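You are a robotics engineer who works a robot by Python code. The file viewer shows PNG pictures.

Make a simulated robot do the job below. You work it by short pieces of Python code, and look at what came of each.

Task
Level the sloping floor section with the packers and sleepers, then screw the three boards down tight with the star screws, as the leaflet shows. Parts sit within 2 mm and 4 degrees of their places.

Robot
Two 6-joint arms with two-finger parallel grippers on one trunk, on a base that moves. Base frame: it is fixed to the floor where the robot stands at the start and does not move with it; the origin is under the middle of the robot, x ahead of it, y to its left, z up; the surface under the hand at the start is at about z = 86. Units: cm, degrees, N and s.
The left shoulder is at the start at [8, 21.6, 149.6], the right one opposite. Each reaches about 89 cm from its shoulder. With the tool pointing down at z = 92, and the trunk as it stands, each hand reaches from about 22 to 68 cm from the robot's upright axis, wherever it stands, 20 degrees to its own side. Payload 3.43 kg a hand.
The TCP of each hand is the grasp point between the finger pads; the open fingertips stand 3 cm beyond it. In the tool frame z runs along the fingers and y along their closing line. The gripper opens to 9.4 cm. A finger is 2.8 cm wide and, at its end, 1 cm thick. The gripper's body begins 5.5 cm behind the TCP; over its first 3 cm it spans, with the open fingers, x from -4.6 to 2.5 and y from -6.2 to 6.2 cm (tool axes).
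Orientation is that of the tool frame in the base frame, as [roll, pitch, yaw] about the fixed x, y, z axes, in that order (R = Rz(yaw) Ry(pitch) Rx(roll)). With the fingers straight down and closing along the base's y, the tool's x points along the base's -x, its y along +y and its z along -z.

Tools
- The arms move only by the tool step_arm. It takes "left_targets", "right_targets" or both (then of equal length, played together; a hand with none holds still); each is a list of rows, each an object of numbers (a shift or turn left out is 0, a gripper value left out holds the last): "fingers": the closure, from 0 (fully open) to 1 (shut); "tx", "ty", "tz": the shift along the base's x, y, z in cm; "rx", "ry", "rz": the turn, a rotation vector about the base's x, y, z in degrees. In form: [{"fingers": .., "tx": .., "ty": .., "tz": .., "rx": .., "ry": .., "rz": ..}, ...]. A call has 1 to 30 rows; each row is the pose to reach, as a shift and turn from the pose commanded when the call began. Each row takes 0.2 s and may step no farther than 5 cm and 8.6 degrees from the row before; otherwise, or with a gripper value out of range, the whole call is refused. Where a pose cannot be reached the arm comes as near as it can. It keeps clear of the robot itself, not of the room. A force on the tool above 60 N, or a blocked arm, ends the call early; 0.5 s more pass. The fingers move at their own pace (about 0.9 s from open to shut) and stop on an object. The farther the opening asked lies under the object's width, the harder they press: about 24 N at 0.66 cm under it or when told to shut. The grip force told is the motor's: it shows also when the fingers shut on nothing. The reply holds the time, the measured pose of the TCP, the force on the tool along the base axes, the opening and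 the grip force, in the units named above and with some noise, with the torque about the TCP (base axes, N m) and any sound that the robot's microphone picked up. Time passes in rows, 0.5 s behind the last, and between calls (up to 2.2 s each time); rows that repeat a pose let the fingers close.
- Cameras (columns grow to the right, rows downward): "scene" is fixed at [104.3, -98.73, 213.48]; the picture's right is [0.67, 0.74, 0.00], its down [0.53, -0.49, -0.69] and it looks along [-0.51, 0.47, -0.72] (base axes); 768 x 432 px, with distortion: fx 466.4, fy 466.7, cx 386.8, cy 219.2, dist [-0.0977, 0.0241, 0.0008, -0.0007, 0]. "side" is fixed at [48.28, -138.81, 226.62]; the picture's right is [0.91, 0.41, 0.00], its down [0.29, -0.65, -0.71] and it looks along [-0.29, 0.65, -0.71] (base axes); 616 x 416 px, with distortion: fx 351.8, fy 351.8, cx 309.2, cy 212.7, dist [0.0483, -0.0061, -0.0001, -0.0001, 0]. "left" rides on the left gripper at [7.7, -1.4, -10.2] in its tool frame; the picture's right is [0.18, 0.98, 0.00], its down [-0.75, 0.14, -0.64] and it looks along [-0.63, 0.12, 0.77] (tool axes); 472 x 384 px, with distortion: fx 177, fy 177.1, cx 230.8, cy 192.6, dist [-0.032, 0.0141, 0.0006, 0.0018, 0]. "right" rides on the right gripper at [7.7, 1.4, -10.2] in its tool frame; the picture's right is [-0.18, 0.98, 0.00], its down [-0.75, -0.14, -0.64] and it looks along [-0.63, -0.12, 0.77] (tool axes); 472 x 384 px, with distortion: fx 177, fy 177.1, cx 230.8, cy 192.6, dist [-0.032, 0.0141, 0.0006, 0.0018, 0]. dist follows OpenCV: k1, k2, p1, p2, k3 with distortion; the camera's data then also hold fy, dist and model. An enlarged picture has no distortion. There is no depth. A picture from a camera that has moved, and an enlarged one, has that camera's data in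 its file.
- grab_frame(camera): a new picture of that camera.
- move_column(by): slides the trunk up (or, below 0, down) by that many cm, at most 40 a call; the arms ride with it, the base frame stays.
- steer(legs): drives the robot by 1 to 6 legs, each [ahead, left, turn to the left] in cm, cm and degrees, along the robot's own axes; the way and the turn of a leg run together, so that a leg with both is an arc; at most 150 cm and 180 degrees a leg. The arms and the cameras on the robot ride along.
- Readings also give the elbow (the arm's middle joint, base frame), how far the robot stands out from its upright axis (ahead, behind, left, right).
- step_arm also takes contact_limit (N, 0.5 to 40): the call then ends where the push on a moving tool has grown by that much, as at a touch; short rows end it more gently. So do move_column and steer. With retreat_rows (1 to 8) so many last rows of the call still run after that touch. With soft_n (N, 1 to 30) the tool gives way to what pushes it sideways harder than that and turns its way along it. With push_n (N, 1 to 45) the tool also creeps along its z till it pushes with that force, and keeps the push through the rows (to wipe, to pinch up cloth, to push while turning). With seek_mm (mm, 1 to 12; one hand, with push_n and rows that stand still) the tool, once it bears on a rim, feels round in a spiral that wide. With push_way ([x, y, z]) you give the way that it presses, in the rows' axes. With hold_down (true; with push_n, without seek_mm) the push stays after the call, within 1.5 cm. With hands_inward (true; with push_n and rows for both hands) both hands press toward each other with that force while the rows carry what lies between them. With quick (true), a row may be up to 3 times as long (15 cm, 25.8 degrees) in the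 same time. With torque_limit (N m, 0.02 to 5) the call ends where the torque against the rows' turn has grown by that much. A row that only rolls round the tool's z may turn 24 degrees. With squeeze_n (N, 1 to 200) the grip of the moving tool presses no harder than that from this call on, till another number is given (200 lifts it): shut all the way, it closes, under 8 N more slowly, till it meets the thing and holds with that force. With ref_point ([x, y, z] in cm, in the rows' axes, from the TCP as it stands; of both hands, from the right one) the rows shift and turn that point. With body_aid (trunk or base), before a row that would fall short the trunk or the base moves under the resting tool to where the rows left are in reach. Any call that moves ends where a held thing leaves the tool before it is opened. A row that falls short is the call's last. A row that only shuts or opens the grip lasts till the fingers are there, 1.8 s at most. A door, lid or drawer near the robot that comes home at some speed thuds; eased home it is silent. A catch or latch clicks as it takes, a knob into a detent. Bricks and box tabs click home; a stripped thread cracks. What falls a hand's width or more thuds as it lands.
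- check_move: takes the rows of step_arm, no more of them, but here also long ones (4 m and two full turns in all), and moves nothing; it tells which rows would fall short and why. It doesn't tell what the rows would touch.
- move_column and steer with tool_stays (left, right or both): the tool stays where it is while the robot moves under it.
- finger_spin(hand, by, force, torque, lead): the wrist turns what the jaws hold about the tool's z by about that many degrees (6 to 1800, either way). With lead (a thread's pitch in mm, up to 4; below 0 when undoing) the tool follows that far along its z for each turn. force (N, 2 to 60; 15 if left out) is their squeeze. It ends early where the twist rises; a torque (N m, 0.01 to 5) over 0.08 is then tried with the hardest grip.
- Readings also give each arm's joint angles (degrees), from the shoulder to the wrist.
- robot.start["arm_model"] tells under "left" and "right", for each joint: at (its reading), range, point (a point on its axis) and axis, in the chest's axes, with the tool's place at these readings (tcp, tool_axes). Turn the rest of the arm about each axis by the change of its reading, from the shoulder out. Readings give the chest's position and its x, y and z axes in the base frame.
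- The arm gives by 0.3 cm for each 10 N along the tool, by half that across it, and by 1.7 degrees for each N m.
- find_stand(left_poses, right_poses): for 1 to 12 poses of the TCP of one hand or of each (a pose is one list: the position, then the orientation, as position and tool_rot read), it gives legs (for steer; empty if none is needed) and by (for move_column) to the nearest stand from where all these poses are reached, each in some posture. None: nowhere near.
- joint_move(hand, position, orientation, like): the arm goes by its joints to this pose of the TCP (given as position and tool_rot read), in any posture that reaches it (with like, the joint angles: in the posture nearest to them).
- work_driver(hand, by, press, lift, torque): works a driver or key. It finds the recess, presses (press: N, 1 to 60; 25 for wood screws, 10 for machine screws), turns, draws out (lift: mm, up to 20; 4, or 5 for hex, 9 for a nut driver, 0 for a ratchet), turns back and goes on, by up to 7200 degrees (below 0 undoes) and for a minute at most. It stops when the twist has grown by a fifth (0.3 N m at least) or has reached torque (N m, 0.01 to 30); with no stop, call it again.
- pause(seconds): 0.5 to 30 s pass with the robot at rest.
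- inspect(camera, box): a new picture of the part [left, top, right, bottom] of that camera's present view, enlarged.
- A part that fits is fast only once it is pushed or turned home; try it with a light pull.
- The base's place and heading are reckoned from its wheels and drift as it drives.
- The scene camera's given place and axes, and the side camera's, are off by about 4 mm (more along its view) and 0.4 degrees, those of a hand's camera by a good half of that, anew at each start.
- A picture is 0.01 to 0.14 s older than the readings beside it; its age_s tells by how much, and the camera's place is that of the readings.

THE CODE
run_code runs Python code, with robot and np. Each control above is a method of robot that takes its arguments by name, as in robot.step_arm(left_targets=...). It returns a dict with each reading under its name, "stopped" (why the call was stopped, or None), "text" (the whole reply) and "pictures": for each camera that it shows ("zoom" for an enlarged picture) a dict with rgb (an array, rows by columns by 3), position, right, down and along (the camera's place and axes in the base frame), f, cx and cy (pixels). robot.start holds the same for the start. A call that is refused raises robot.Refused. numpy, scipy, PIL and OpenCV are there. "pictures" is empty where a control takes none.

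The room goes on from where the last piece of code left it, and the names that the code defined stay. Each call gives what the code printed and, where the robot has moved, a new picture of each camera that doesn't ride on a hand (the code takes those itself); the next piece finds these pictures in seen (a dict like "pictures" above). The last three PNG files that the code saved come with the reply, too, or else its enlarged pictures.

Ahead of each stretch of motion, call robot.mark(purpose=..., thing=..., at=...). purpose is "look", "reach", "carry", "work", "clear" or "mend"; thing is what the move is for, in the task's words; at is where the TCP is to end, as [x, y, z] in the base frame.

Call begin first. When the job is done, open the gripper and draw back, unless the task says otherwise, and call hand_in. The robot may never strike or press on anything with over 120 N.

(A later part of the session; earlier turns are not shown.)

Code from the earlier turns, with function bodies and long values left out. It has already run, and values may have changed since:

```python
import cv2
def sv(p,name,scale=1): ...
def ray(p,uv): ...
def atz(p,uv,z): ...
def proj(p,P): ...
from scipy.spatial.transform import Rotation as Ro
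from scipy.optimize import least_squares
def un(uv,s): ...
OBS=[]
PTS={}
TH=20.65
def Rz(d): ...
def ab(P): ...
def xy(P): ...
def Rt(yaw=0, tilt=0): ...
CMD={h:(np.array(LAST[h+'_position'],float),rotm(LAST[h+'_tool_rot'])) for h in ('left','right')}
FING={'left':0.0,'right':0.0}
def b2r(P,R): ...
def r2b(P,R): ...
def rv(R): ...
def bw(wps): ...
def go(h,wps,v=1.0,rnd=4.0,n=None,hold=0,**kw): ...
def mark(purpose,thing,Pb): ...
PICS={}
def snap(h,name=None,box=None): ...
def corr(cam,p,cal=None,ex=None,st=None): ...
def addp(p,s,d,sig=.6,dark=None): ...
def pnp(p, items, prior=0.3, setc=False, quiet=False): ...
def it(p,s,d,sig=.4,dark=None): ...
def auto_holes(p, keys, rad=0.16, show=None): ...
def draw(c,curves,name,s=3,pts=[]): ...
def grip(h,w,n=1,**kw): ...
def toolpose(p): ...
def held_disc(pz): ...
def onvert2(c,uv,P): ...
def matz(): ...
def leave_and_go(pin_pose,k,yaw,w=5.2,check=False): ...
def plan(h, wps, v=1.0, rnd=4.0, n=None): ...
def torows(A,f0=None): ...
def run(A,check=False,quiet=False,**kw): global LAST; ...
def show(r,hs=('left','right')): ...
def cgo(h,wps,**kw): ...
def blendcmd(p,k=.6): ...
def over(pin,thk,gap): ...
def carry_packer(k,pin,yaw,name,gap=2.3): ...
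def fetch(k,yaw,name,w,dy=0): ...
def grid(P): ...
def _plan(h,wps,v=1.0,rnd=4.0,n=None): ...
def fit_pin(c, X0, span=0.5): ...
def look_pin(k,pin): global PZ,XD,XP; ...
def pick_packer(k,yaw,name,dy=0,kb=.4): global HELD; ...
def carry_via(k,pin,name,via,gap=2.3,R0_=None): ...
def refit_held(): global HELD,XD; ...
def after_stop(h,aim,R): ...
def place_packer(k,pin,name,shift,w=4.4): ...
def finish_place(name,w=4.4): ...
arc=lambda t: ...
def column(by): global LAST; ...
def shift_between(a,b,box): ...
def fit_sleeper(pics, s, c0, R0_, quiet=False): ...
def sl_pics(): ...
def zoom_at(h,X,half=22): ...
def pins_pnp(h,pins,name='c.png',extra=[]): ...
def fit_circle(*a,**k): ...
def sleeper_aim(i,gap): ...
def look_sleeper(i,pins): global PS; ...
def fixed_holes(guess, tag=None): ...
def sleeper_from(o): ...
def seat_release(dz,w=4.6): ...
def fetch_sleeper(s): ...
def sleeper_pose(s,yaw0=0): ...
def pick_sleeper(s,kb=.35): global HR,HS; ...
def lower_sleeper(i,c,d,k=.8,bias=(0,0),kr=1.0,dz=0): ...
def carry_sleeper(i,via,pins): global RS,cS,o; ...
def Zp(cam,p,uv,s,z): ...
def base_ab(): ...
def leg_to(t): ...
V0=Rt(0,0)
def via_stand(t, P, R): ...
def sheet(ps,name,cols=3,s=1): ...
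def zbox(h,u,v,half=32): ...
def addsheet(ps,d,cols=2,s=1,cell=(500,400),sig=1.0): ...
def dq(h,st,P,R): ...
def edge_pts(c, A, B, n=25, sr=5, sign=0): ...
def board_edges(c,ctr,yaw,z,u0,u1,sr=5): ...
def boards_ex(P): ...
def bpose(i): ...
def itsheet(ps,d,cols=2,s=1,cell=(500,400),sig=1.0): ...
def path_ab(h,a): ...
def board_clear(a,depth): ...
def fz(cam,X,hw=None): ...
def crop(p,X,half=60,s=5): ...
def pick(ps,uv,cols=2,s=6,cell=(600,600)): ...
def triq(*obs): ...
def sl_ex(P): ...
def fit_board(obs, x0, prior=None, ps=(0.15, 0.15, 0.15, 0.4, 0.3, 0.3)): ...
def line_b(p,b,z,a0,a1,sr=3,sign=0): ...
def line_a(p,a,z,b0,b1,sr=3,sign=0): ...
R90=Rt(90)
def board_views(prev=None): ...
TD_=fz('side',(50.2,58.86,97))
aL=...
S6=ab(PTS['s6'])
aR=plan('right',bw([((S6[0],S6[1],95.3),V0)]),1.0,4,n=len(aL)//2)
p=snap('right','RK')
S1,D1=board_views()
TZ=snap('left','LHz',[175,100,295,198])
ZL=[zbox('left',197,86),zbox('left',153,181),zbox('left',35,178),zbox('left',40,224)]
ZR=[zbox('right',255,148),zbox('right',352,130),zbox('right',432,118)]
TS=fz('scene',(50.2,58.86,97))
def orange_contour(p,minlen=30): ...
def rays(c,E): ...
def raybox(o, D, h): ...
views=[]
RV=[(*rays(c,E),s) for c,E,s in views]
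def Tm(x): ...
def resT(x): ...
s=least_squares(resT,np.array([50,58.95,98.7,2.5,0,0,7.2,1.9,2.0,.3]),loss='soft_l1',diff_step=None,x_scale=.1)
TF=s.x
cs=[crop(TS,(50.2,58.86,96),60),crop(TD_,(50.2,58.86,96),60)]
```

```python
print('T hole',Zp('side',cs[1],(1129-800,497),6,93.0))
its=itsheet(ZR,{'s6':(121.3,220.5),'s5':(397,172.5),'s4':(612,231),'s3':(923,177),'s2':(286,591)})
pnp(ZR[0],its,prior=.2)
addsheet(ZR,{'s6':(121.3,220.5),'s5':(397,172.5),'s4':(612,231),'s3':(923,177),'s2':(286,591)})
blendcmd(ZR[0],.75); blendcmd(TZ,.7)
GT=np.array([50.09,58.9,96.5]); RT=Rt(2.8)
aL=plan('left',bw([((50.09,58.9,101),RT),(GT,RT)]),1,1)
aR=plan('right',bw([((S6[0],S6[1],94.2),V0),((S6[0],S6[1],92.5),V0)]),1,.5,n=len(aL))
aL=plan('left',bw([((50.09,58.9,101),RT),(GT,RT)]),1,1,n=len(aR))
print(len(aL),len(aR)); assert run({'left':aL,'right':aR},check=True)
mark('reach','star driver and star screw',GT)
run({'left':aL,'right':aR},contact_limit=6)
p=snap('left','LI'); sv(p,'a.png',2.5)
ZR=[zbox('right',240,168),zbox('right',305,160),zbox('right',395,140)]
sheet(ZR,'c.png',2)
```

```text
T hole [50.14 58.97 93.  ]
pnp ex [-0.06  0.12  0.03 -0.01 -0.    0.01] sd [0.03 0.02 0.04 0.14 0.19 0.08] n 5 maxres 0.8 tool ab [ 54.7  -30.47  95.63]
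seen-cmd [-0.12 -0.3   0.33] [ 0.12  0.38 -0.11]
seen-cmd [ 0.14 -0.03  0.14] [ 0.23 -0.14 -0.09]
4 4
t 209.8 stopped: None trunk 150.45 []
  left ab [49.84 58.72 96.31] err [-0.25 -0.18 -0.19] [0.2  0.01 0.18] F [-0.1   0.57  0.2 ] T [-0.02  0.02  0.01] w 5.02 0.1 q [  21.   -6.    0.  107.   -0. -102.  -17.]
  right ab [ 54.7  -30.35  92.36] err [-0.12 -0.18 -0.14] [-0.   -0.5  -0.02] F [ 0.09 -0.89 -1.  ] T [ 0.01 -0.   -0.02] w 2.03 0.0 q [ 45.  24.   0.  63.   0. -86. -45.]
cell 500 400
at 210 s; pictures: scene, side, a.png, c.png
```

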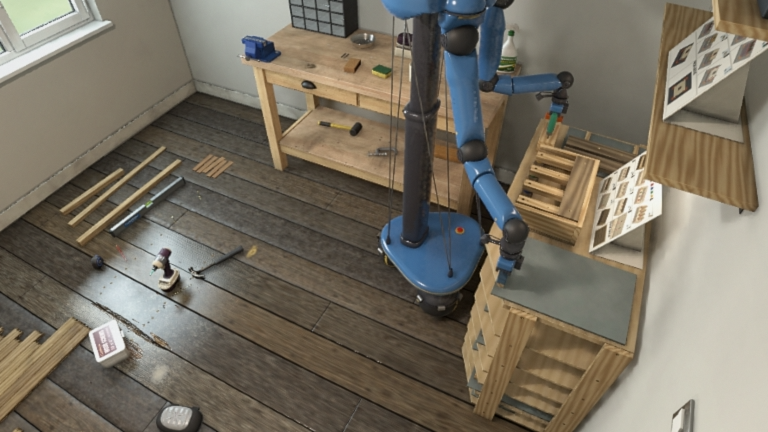

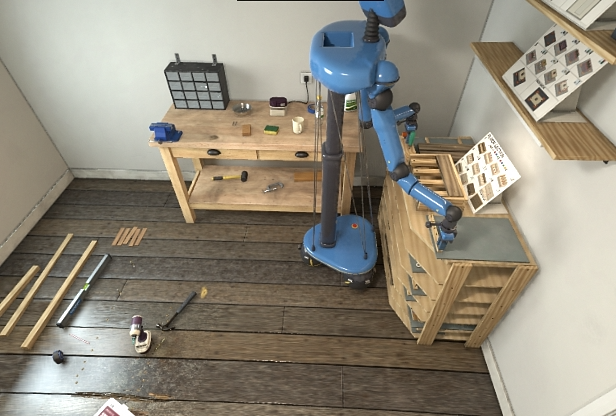

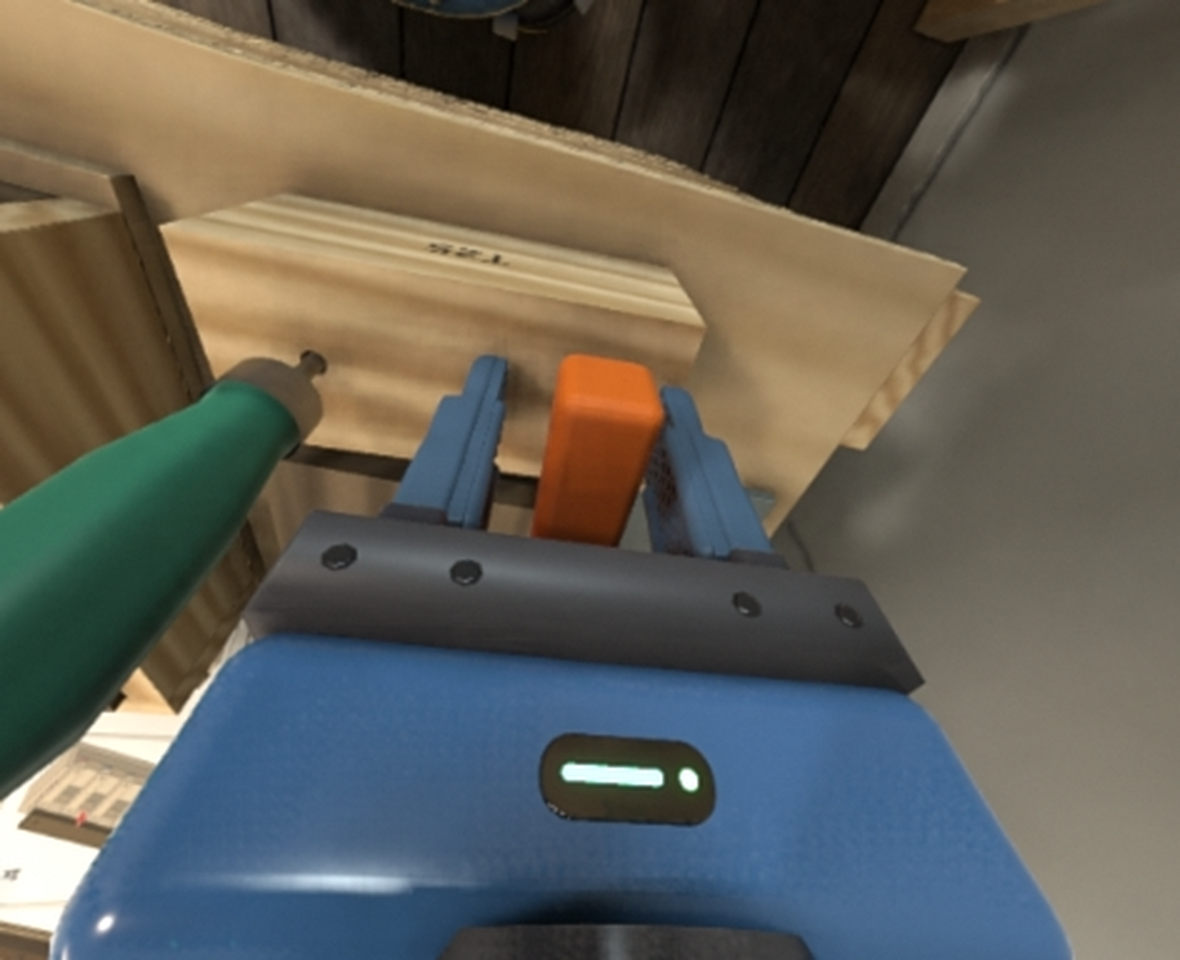

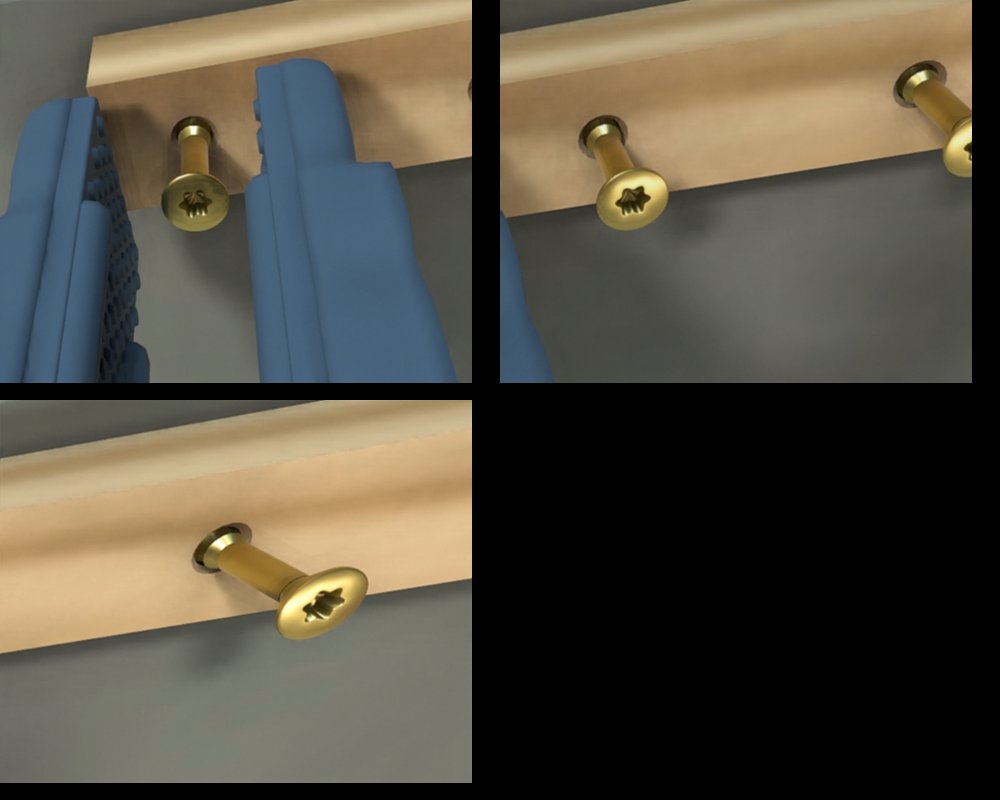

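```python
TZ2=snap('left','LIz',[190,110,300,200]); sv(TZ2,'a.png',2.5)
ZL=[zbox('left',70,92),zbox('left',124,145)]; sheet(ZL,'b.png',2)
its=itsheet(ZR,{'s6':(195.5,202),'s5':(632,199.5),'s3':(322,603.5)})
Pr,Rr=pnp(ZR[0],its,prior=.2); print('screw in tool',(S6-Pr)@Rr)
PTS['tbFL']=xy(Zp('left',TZ,(922,64),2.5,93.0)); print(ab(PTS['tbFL']),Zp('left',PICS['LA1'],(999,381),2.5,93.0))
PTS['tbFR']=xy(Zp('left',PICS['LH'],(279,191),2.5,93.0)); print(ab(PTS['tbFR']))
```

```text
cell 500 400
pnp ex [-0.02  0.09  0.13 -0.01 -0.01 -0.08] sd [0.03 0.01 0.04 0.16 0.19 0.11] n 3 maxres 0.7 tool ab [ 54.77 -30.2   92.5 ]
screw in tool [-0.03  0.03  2.15]
[46.38 62.18 93.  ] [46.38 62.22 93.  ]
[47.17 46.31 93.  ]
at 210 s; pictures: a.png, b.png
```

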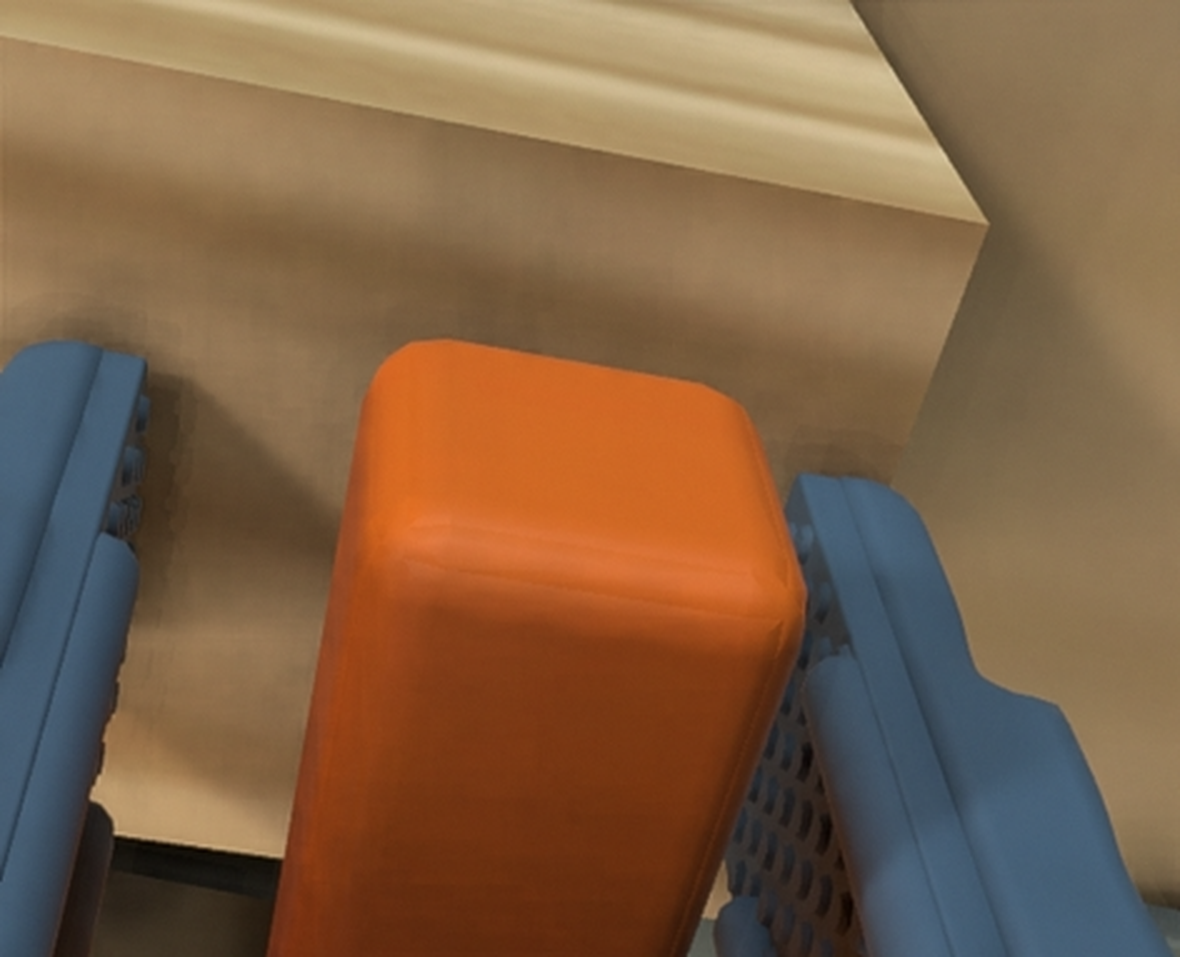

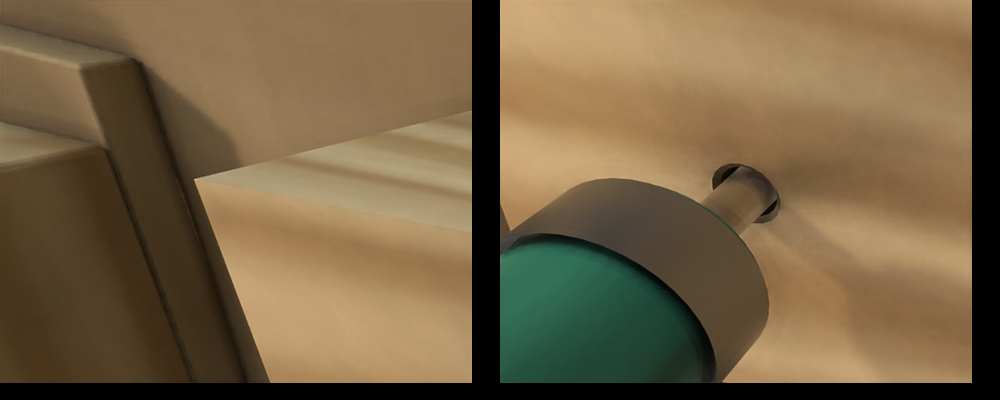

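```python
its=it(TZ2,2.5,{'tbFL':(988,224)},1.0)+itsheet(ZL,{'tbFR':(194.5,179)})+itsheet(ZL,{'ghole':(746,193)},sig=3)
Pl,Rl=pnp(TZ2,its,prior=.2)
def Tview(p,n=100):
    E=orange_contour(p); E=E[E[:,1]<p['rgb'].shape[0]-4]; E=E[np.linspace(0,len(E)-1,n).astype(int)]; return E
E=Tview(TZ2)
RV3=RV+[(*rays(corr('left',TZ2),E),.015)]
def resT2(x):
    M=Tm(x); C=xy(x[:3]); h=np.array(x[6:9])/2-x[9]
    return np.concatenate([(raybox((o-C)@M,D@M,h)-x[9])/s for o,D,s in RV3]+[x[4:6]/2])
s=least_squares(resT2,TF,loss='cauchy',x_scale=.1); TF2=s.x; print(s.x,np.median(np.abs(s.fun)),np.abs(s.fun[-102:-2]).max())
print('bar in tool',(TF2[:3]-Pl)@Rl,'rot',rv(Rl@RT.T))
```

```text
pnp ex [ 0.    0.21  0.03  0.07 -0.03 -0.08] sd [0.02 0.02 0.03 0.19 0.2  0.09] n 3 maxres 2.2 tool ab [49.97 58.88 96.32]
[50.08 58.89 98.29  2.84 -0.69 -0.36  7.61  2.17  2.37  0.39] 0.4643008753581405 2.2569066531943793
bar in tool [-0.11  0.01 -1.97] rot [0.25 0.01 0.05]
at 210 s; pictures: none, as the robot has not moved
```

```python
PL,RL=r2b(*CMD['left']); PR,RR=r2b(*CMD['right'])
aL=plan('left',bw([(PL+[.06,0,0],RL,0.0)]),n=1); aR=plan('right',bw([(PR,RR,0.6)]),n=1)
aL=np.vstack([aL[-1:]]*3); aR=np.vstack([aR[-1:]]*3)
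run({'left':aL,'right':aR})
TZ3=snap('left','LJz',[190,110,300,200]); sv(TZ3,'a.png',2)
z=zbox('right',232,168); sv(z,'b.png',2)
```

```text
t 210.9 stopped: None trunk 150.45 []
  left ab [49.86 58.71 96.27] err [-0.29 -0.19 -0.23] [0.2  0.01 0.18] F [-0.48 -0.4   0.44] T [-0.03  0.   -0.03] w 2.58 23.8 q [  20.   -6.    0.  107.   -0. -102.  -17.]
  right ab [ 54.73 -30.37  92.33] err [-0.09 -0.19 -0.17] [-0.   -0.4  -0.02] F [0.04 0.04 0.55] T [0.   0.06 0.03] w 0.83 15.6 q [ 44.  24.   0.  62.   0. -86. -45.]
at 211 s; pictures: scene, side, a.png, b.png
```

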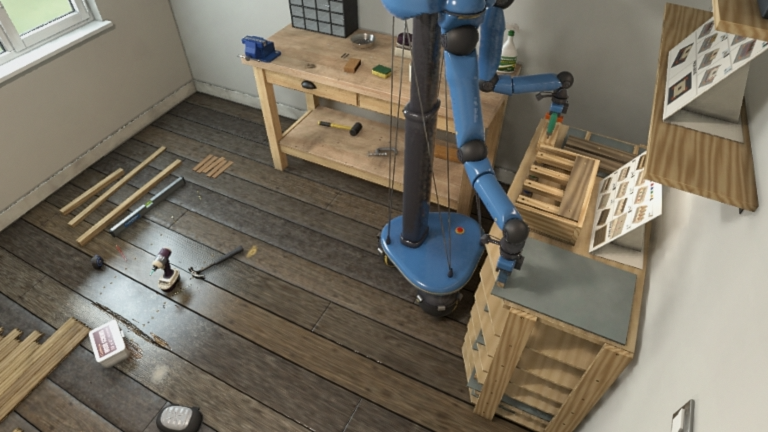

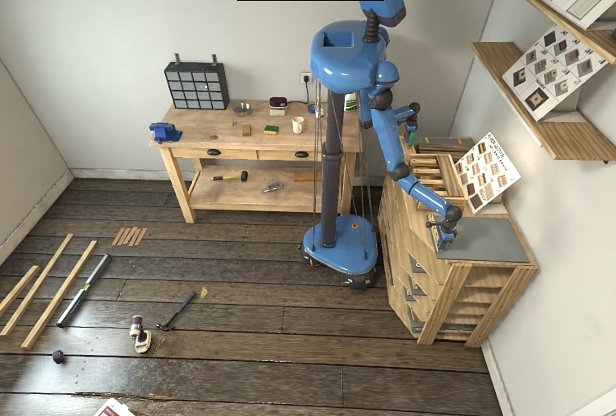

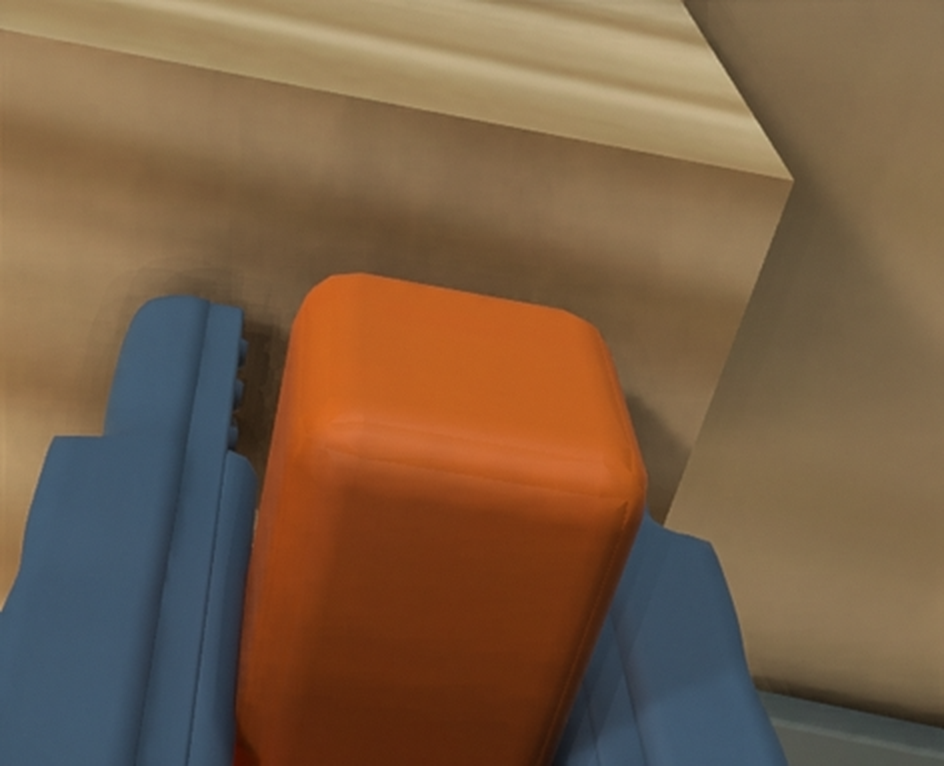

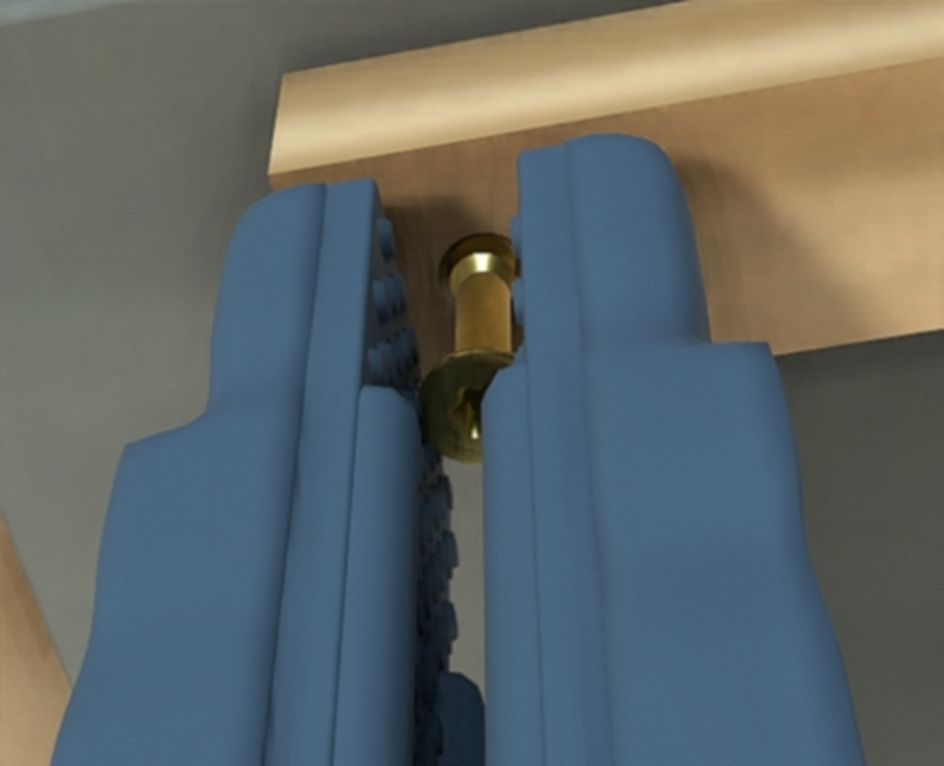

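```python
S1,D1=board_views()
HL=Zp('scene',S1,(1010,103),2,96.58); HR=Zp('scene',S1,(832,653),2,96.58); print(HL,HR)
CMD['left']=b2r((50.05,58.89,96.36),RT); CMD['right']=b2r((54.8,-30.18,92.5),V0)
mark('carry','star screw',(68.2,34.65,103.0))
aR=plan('right',bw([((54.8,-30.18,98.5),V0),((60,-9,104.6),V0),((67.6,32,104.4),V0),((68.2,34.65,103.1),V0)]),1.0,3)
# first centimetres slowly, to come straight out of the strip
aR=np.vstack([np.r_[CMD['right'][0]+[0,0,.6],0,0,0,FING['right']],aR])
aL=plan('left',bw([((50.05,58.89,103.7),RT)]),.4,1)
print(len(aL),len(aR)); print([np.round(P,1).tolist() for P,R in path_ab('right',aR)[:9]])
assert run({'left':aL,'right':aR},check=True)
run({'left':aL,'right':aR})
p=snap('left','LK'); sv(p,'a.png',2.5)
p=snap('right','RL'); sv(p,'b.png',2.5)
TS=fz('scene',(50.1,58.9,99)); TD_=fz('side',(50.1,58.9,99))
cs=[crop(TS,(50.1,58.9,98),75),crop(TD_,(50.1,58.9,98),75)]
sheet(cs,'c.png',2,5)
```

```text
[68.2  34.6  96.58] [68.23  4.6  96.58]
7 20
[[54.8, -30.2, 93.1], [54.8, -30.2, 94.1], [54.9, -29.9, 97.2], [55.7, -26.5, 99.6], [56.7, -22.3, 100.8], [57.7, -18.2, 101.9], [58.8, -14.1, 103.1], [59.8, -9.9, 104.2], [60.6, -5.6, 104.6]]
t 215.4 stopped: None trunk 150.45 []
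  left ab [ 49.96  58.88 103.69] err [-0.09 -0.01 -0.01] [0.2  0.01 0.18] F [ 0.19 -0.07 -0.3 ] T [-0.01 -0.01 -0.01] w 2.58 23.6 q [  21.   -3.    0.  118.   -0. -115.  -18.]
  right ab [ 68.32  34.57 103.15] err [ 0.12 -0.08  0.05] [-0.   -0.4  -0.02] F [ 0.4  -0.36 -0.9 ] T [-0.   -0.04  0.03] w 0.83 14.5 q [-32.  38.   0.  58.  -0. -96.  32.]
cell 800 800
at 215 s; pictures: scene, side, a.png, b.png, c.png
```

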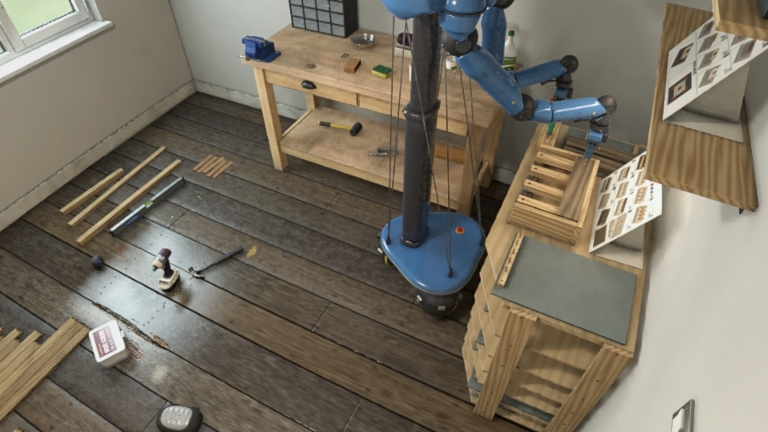

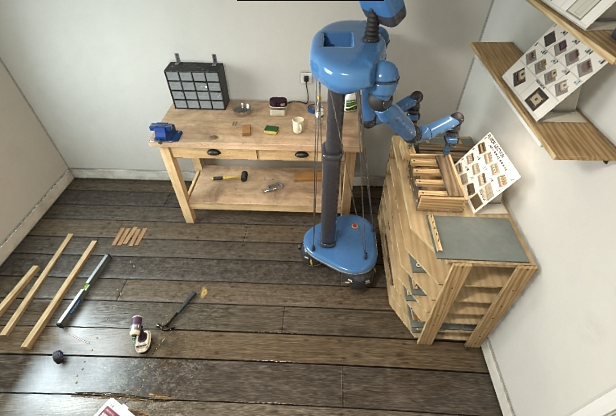

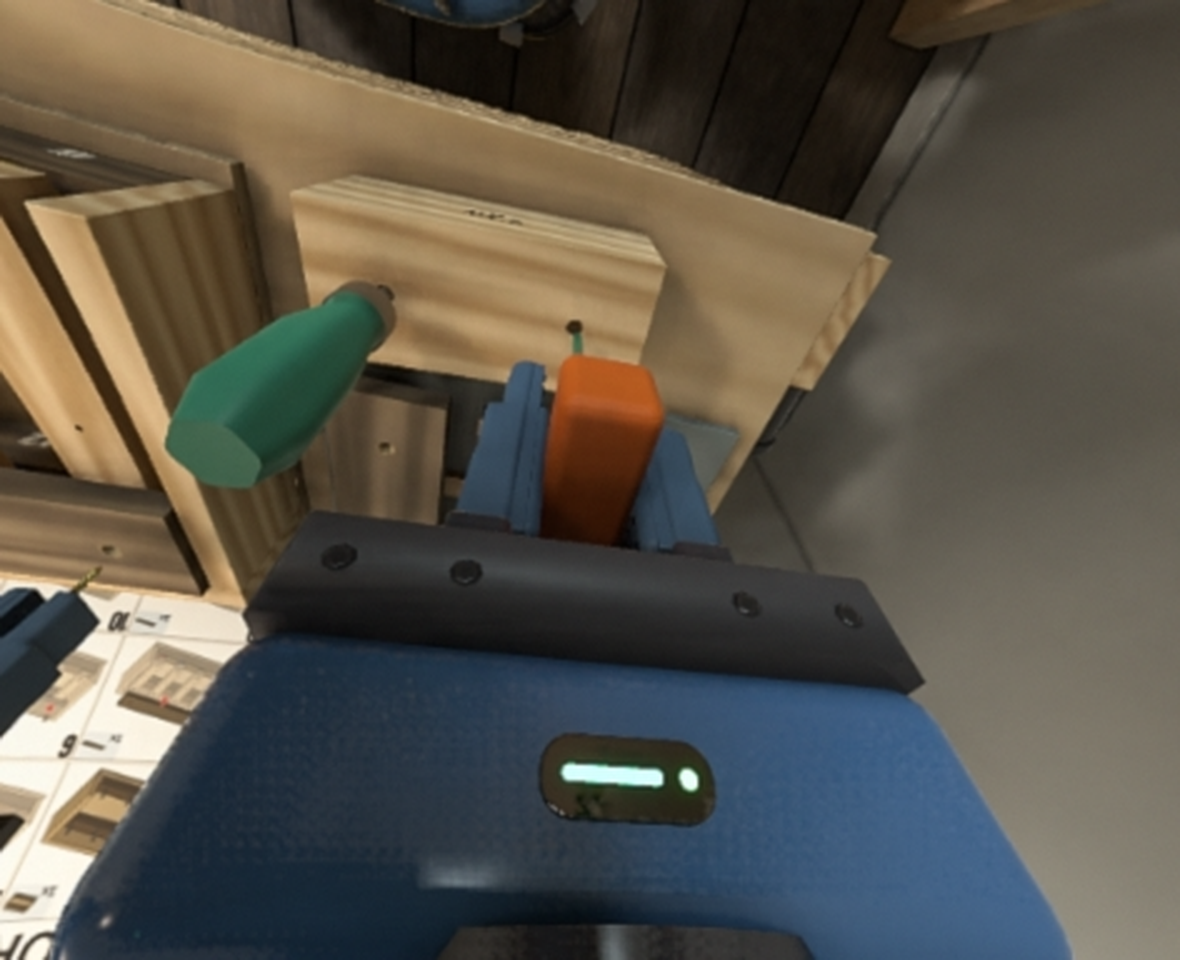

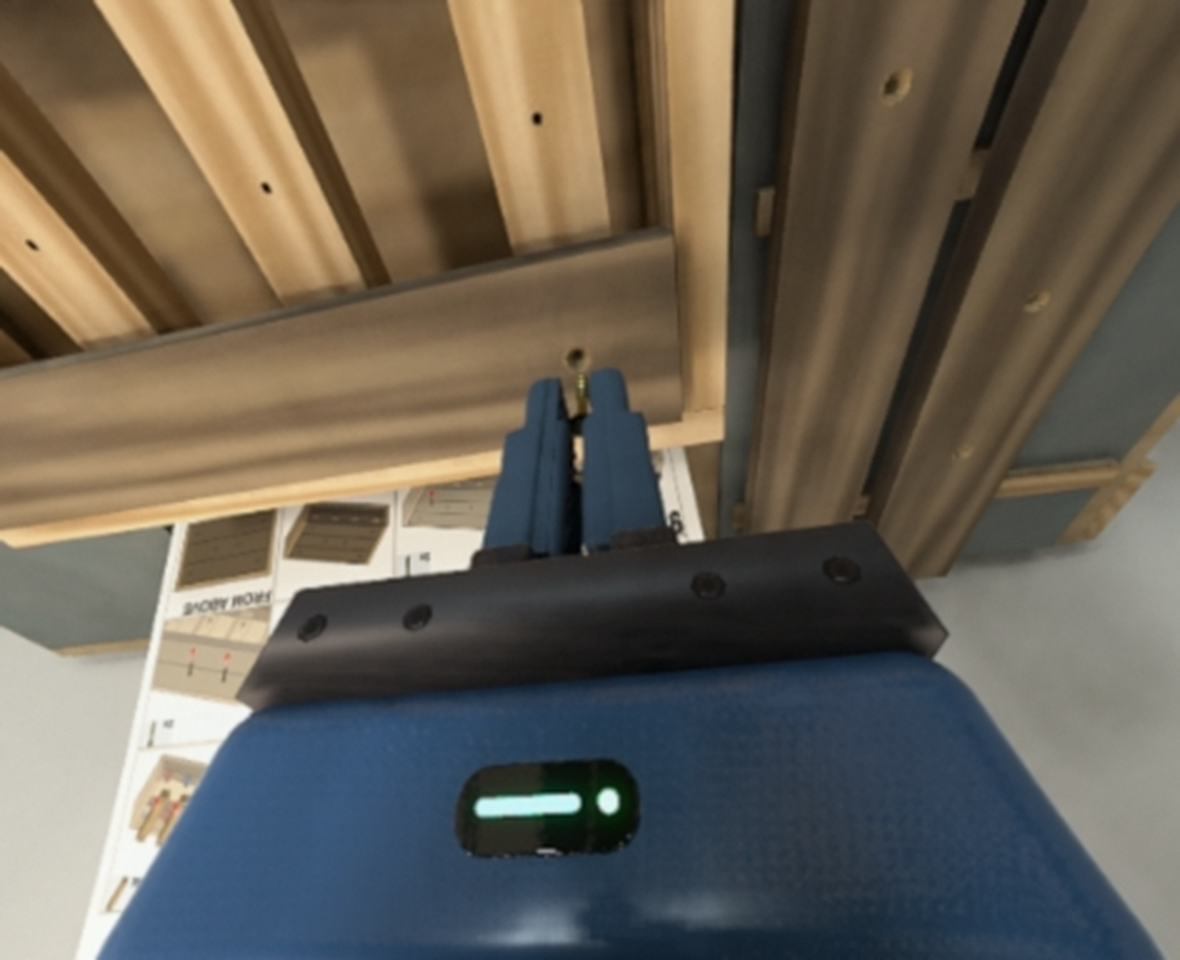

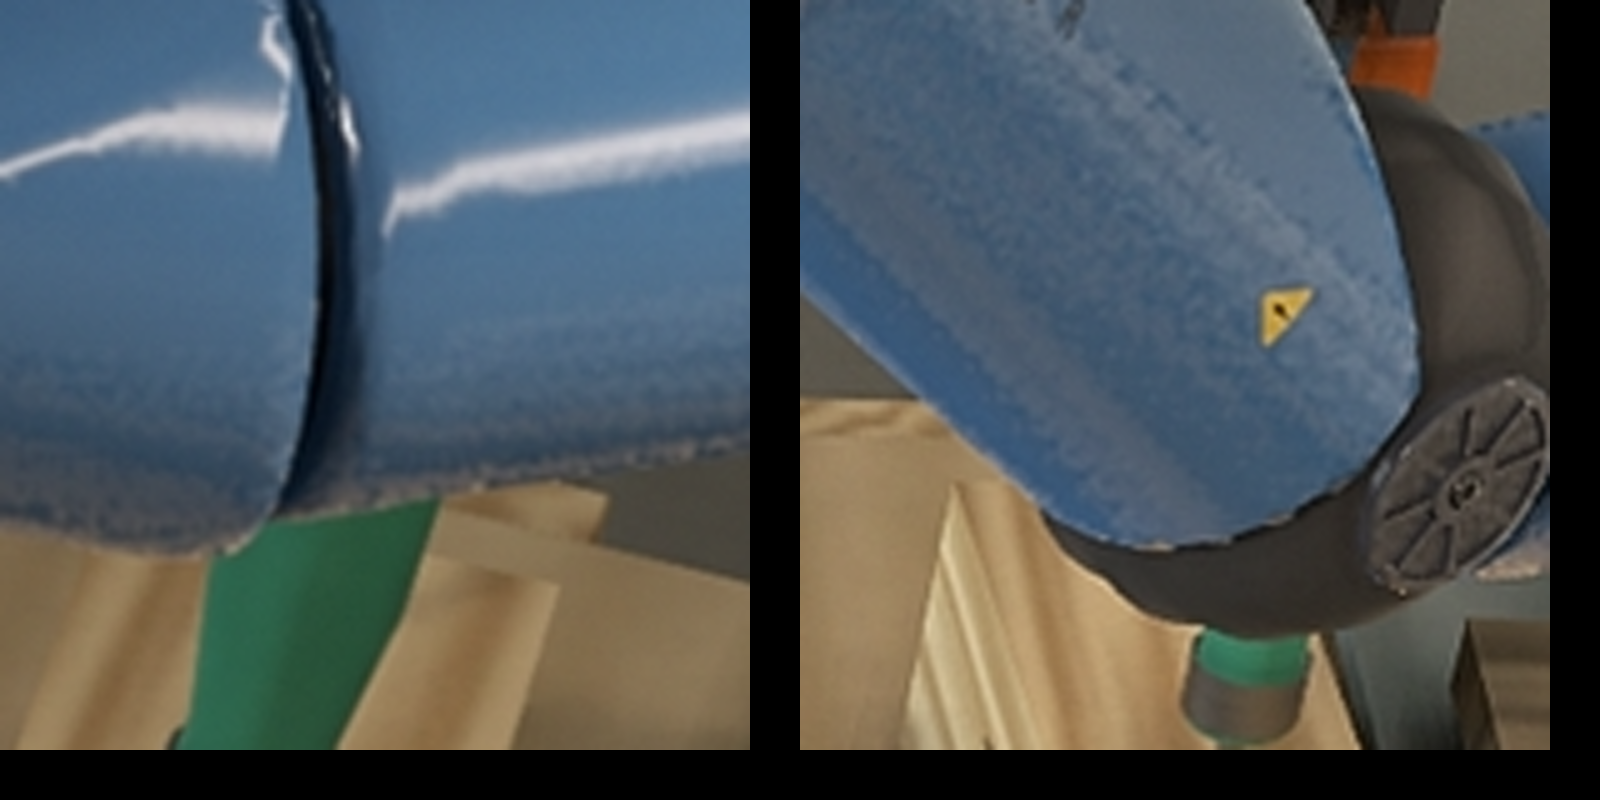

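```python
TZ4=zbox('left',230,137,20); sv(TZ4,'a.png',2.5)
SR=zbox('right',232,152,24); sv(SR,'b.png',2.5)
SL=zbox('left',40,226,26); SS=fz('scene',(68.2,34.6,98)); SD=fz('side',(68.2,34.6,98))
cs=[crop(SS,(68.2,34.6,98),50),crop(SD,(68.2,34.6,98),50)]
ims=[dict(rgb=cv2.resize(c_['rgb'],None,fx=6,fy=6,interpolation=cv2.INTER_CUBIC)) for c_ in cs]+[dict(rgb=SL['rgb'])]
sheet(ims,'c.png',3,1)
```

```text
cell 600 600
at 215 s; pictures: a.png, b.png, c.png
```

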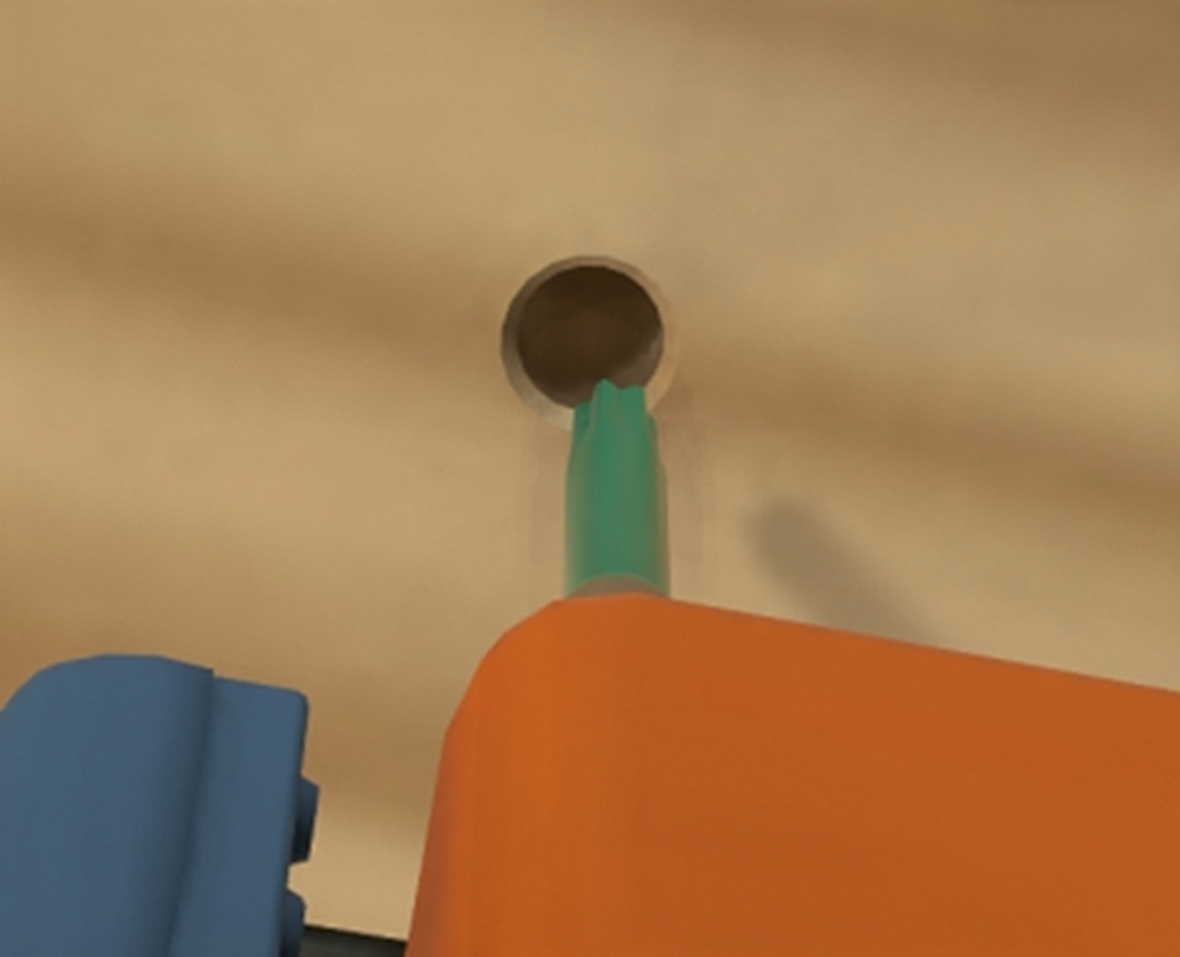

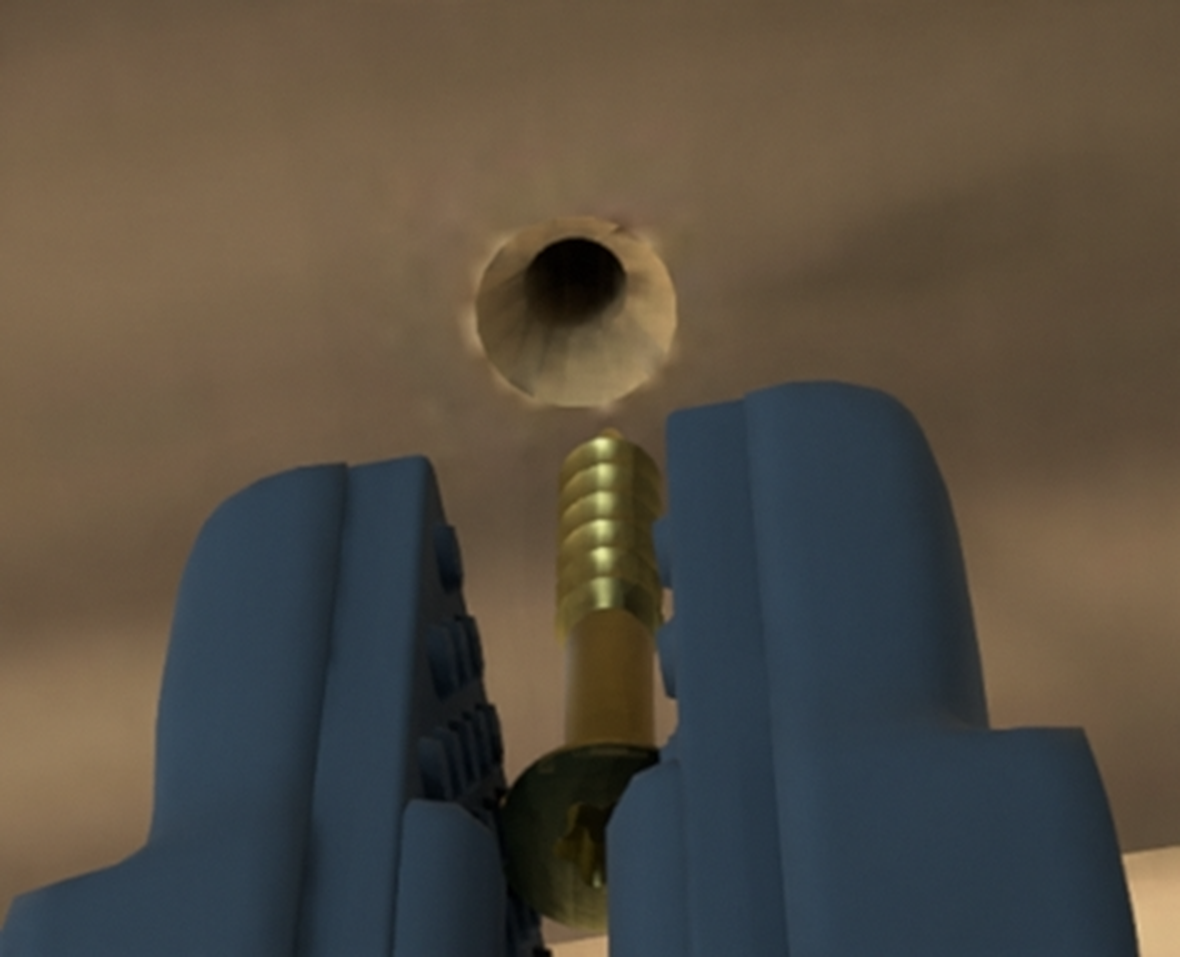

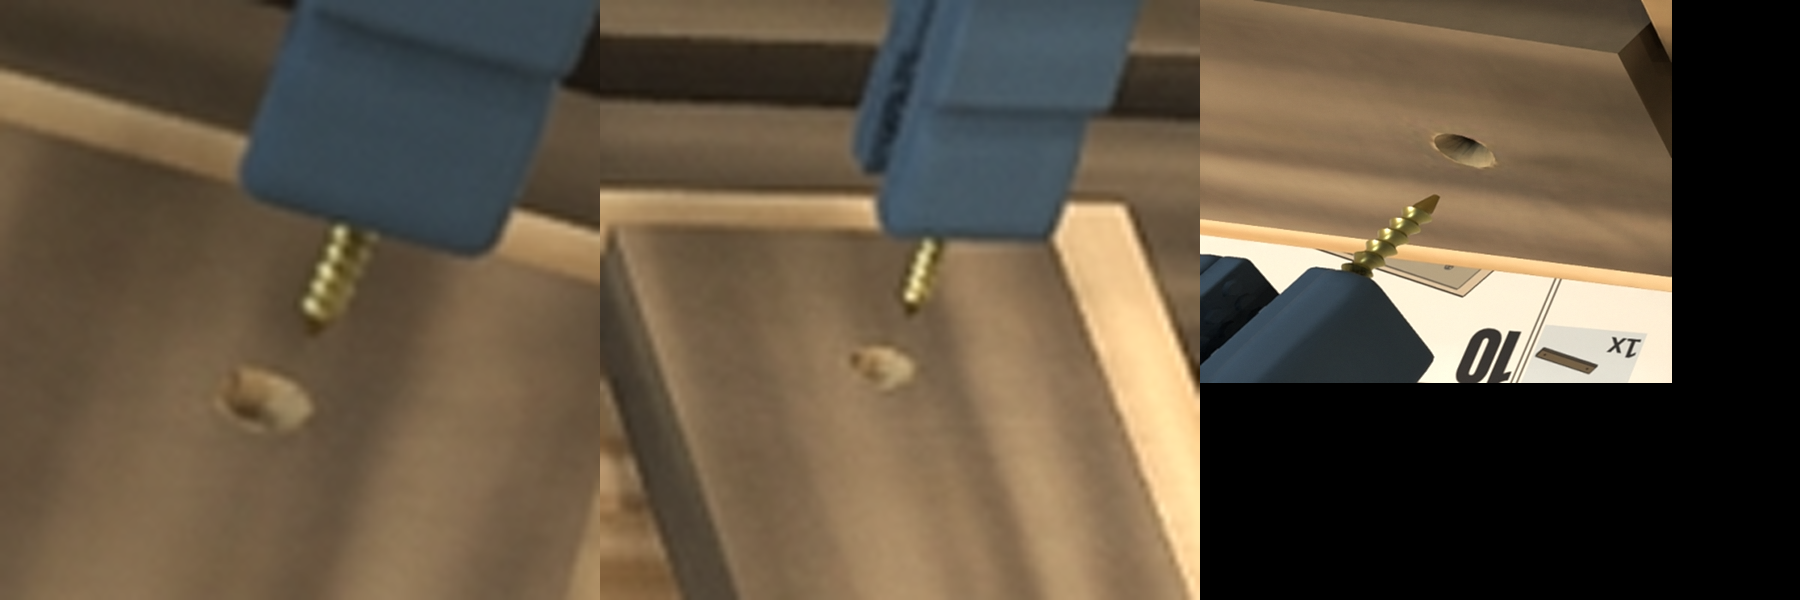

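```python
def rel_tri(H,obs):
    # obs: (pic, hole uv, tip uv); each view is shifted so that the hole falls on H
    oo=[]
    for p,uh,ut in obs:
        c=corr(p['cam'],p); d=proj(c,xy(H))[0]-uh; oo.append((c,ut+d)); print(p['cam'],'hole seen at',ab(atz(c,uh,H[2]))[:2],end='; ')
    def res(X): return np.concatenate([proj(c,xy(X))[0]-u for c,u in oo])
    s=least_squares(res,np.array(H)+[0,0,1.]); print('\ntip-hole',s.x-H,'res',np.round(s.fun,1)); return s.x
tipX=rel_tri(HL,[(SR,un((576,312),2.5),un((611,428),2.5)),(cs[0],un((264,401),6),un((313,335),6)),(cs[1],un((282,367),6),un((311,316),6)),(SL,un((263,150),1),un((237.5,195.5),1))])
ZR=[zoom_at('right',X,32) for X in (xy((60.5,34.55,94.78)),PTS['H23'],PTS['H33'])]
PTS['H13']=xy((60.5,34.55,94.78)); its=[]
for q,k in zip(ZR,('H13','H23','H33')): its+=auto_holes(q,[k]) if q else []
print([i[4] for i in its]); Pr,Rr=pnp(SR,[i[:4] for i in its]+[(SR,xy(HL),un((576,312),2.5),1.0)],prior=.15)
print('tip in tool',(tipX-Pr)@Rr, 'CMD',r2b(*CMD['right'])[0])
```

```text
right hole seen at [68.11 34.47]; scene hole seen at [68.2  34.58]; side hole seen at [68.24 34.63]; left hole seen at [68.2  34.32]; 
tip-hole [0.2  0.14 0.95] res [ 0.9  0.9 -0.6  0.  -0.7  0.1 -0.8 -1.6]
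['H23', 'H33']
pnp ex [ 0.06  0.07  0.1  -0.05  0.1  -0.09] sd [0.03 0.02 0.06 0.1  0.16 0.04] n 3 maxres 6.8 tool ab [ 68.43  34.61 103.25]
tip in tool [0.06 0.14 5.72] CMD [ 68.2   34.65 103.1 ]
at 215 s; pictures: 647_zoom.png, 649_zoom.png, 651_zoom.png
```

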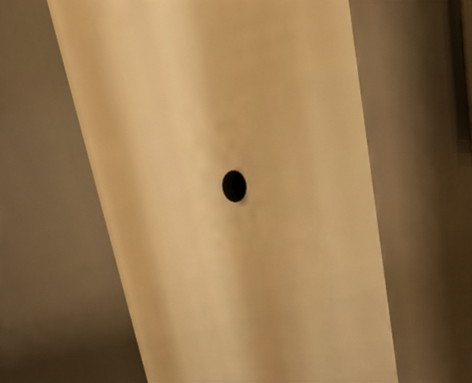

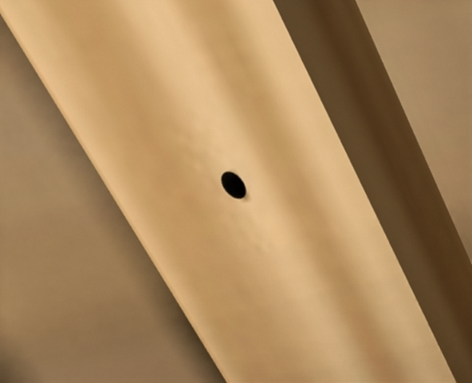

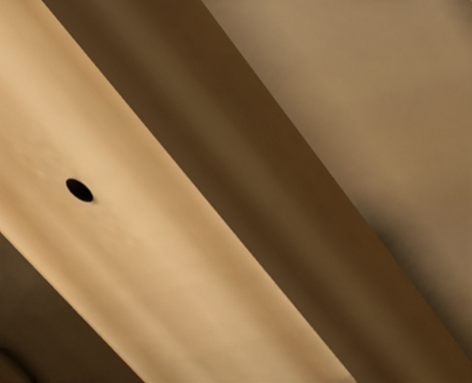

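```python
addp(SR,2.5,{'BL':(576,312)},1.0); addp(SL,1,{'BL':(263,150)},1.0)
OBS.append(('scene',cs[0],'BL',un((264,401),6),.4,None)); OBS.append(('side',cs[1],'BL',un((282,367),6),.4,None))
addp(ZR[0],1,{'H13':(234.5,186)},.7); addp(ZR[1],1,{'H23':(233.5,185)},.7); addp(ZR[2],1,{'H33':(79.5,190.5)},.7)
P0,_=r2b(*CMD['right'])
aim=P0+[-.16,-.13,0]
go('right',[(aim+[0,0,-.6],V0),(aim+[0,0,-3.3],V0)],rnd=.3,n=8,contact_limit=4)
SR2=zbox('right',232,160,24); sv(SR2,'b.png',2)
SL=zbox('left',40,226,26); SS=fz('scene',(68.2,34.6,98)); SD=fz('side',(68.2,34.6,98))
cs=[crop(SS,(68.2,34.6,98),50),crop(SD,(68.2,34.6,98),50)]
ims=[dict(rgb=cv2.resize(c_['rgb'],None,fx=6,fy=6,interpolation=cv2.INTER_CUBIC)) for c_ in cs]+[dict(rgb=SL['rgb'])]
sheet(ims,'c.png',3,1)
```

```text
t 217.8 stopped: stopped in row 8 (right hand): the force on the tool changed by as much as was asked; the commanded pose now lies on the row's line, as far along as the tool got trunk 150.45 ["stopped in row 8 (right hand): the force on the tool changed by as much as was asked; the commanded pose now lies on the row's line, as far along as the tool got"]
  right ab [ 68.09  34.4  100.12] err [0. 0. 0.] [0. 0. 0.] F [-0.69 -0.7   0.9 ] T [-0.02 -0.   -0.06] w 0.83 15.2 q [-32.  38.   0.  53.  -0. -90.  32.]
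cell 600 600
at 218 s; pictures: scene, side, b.png, c.png
```

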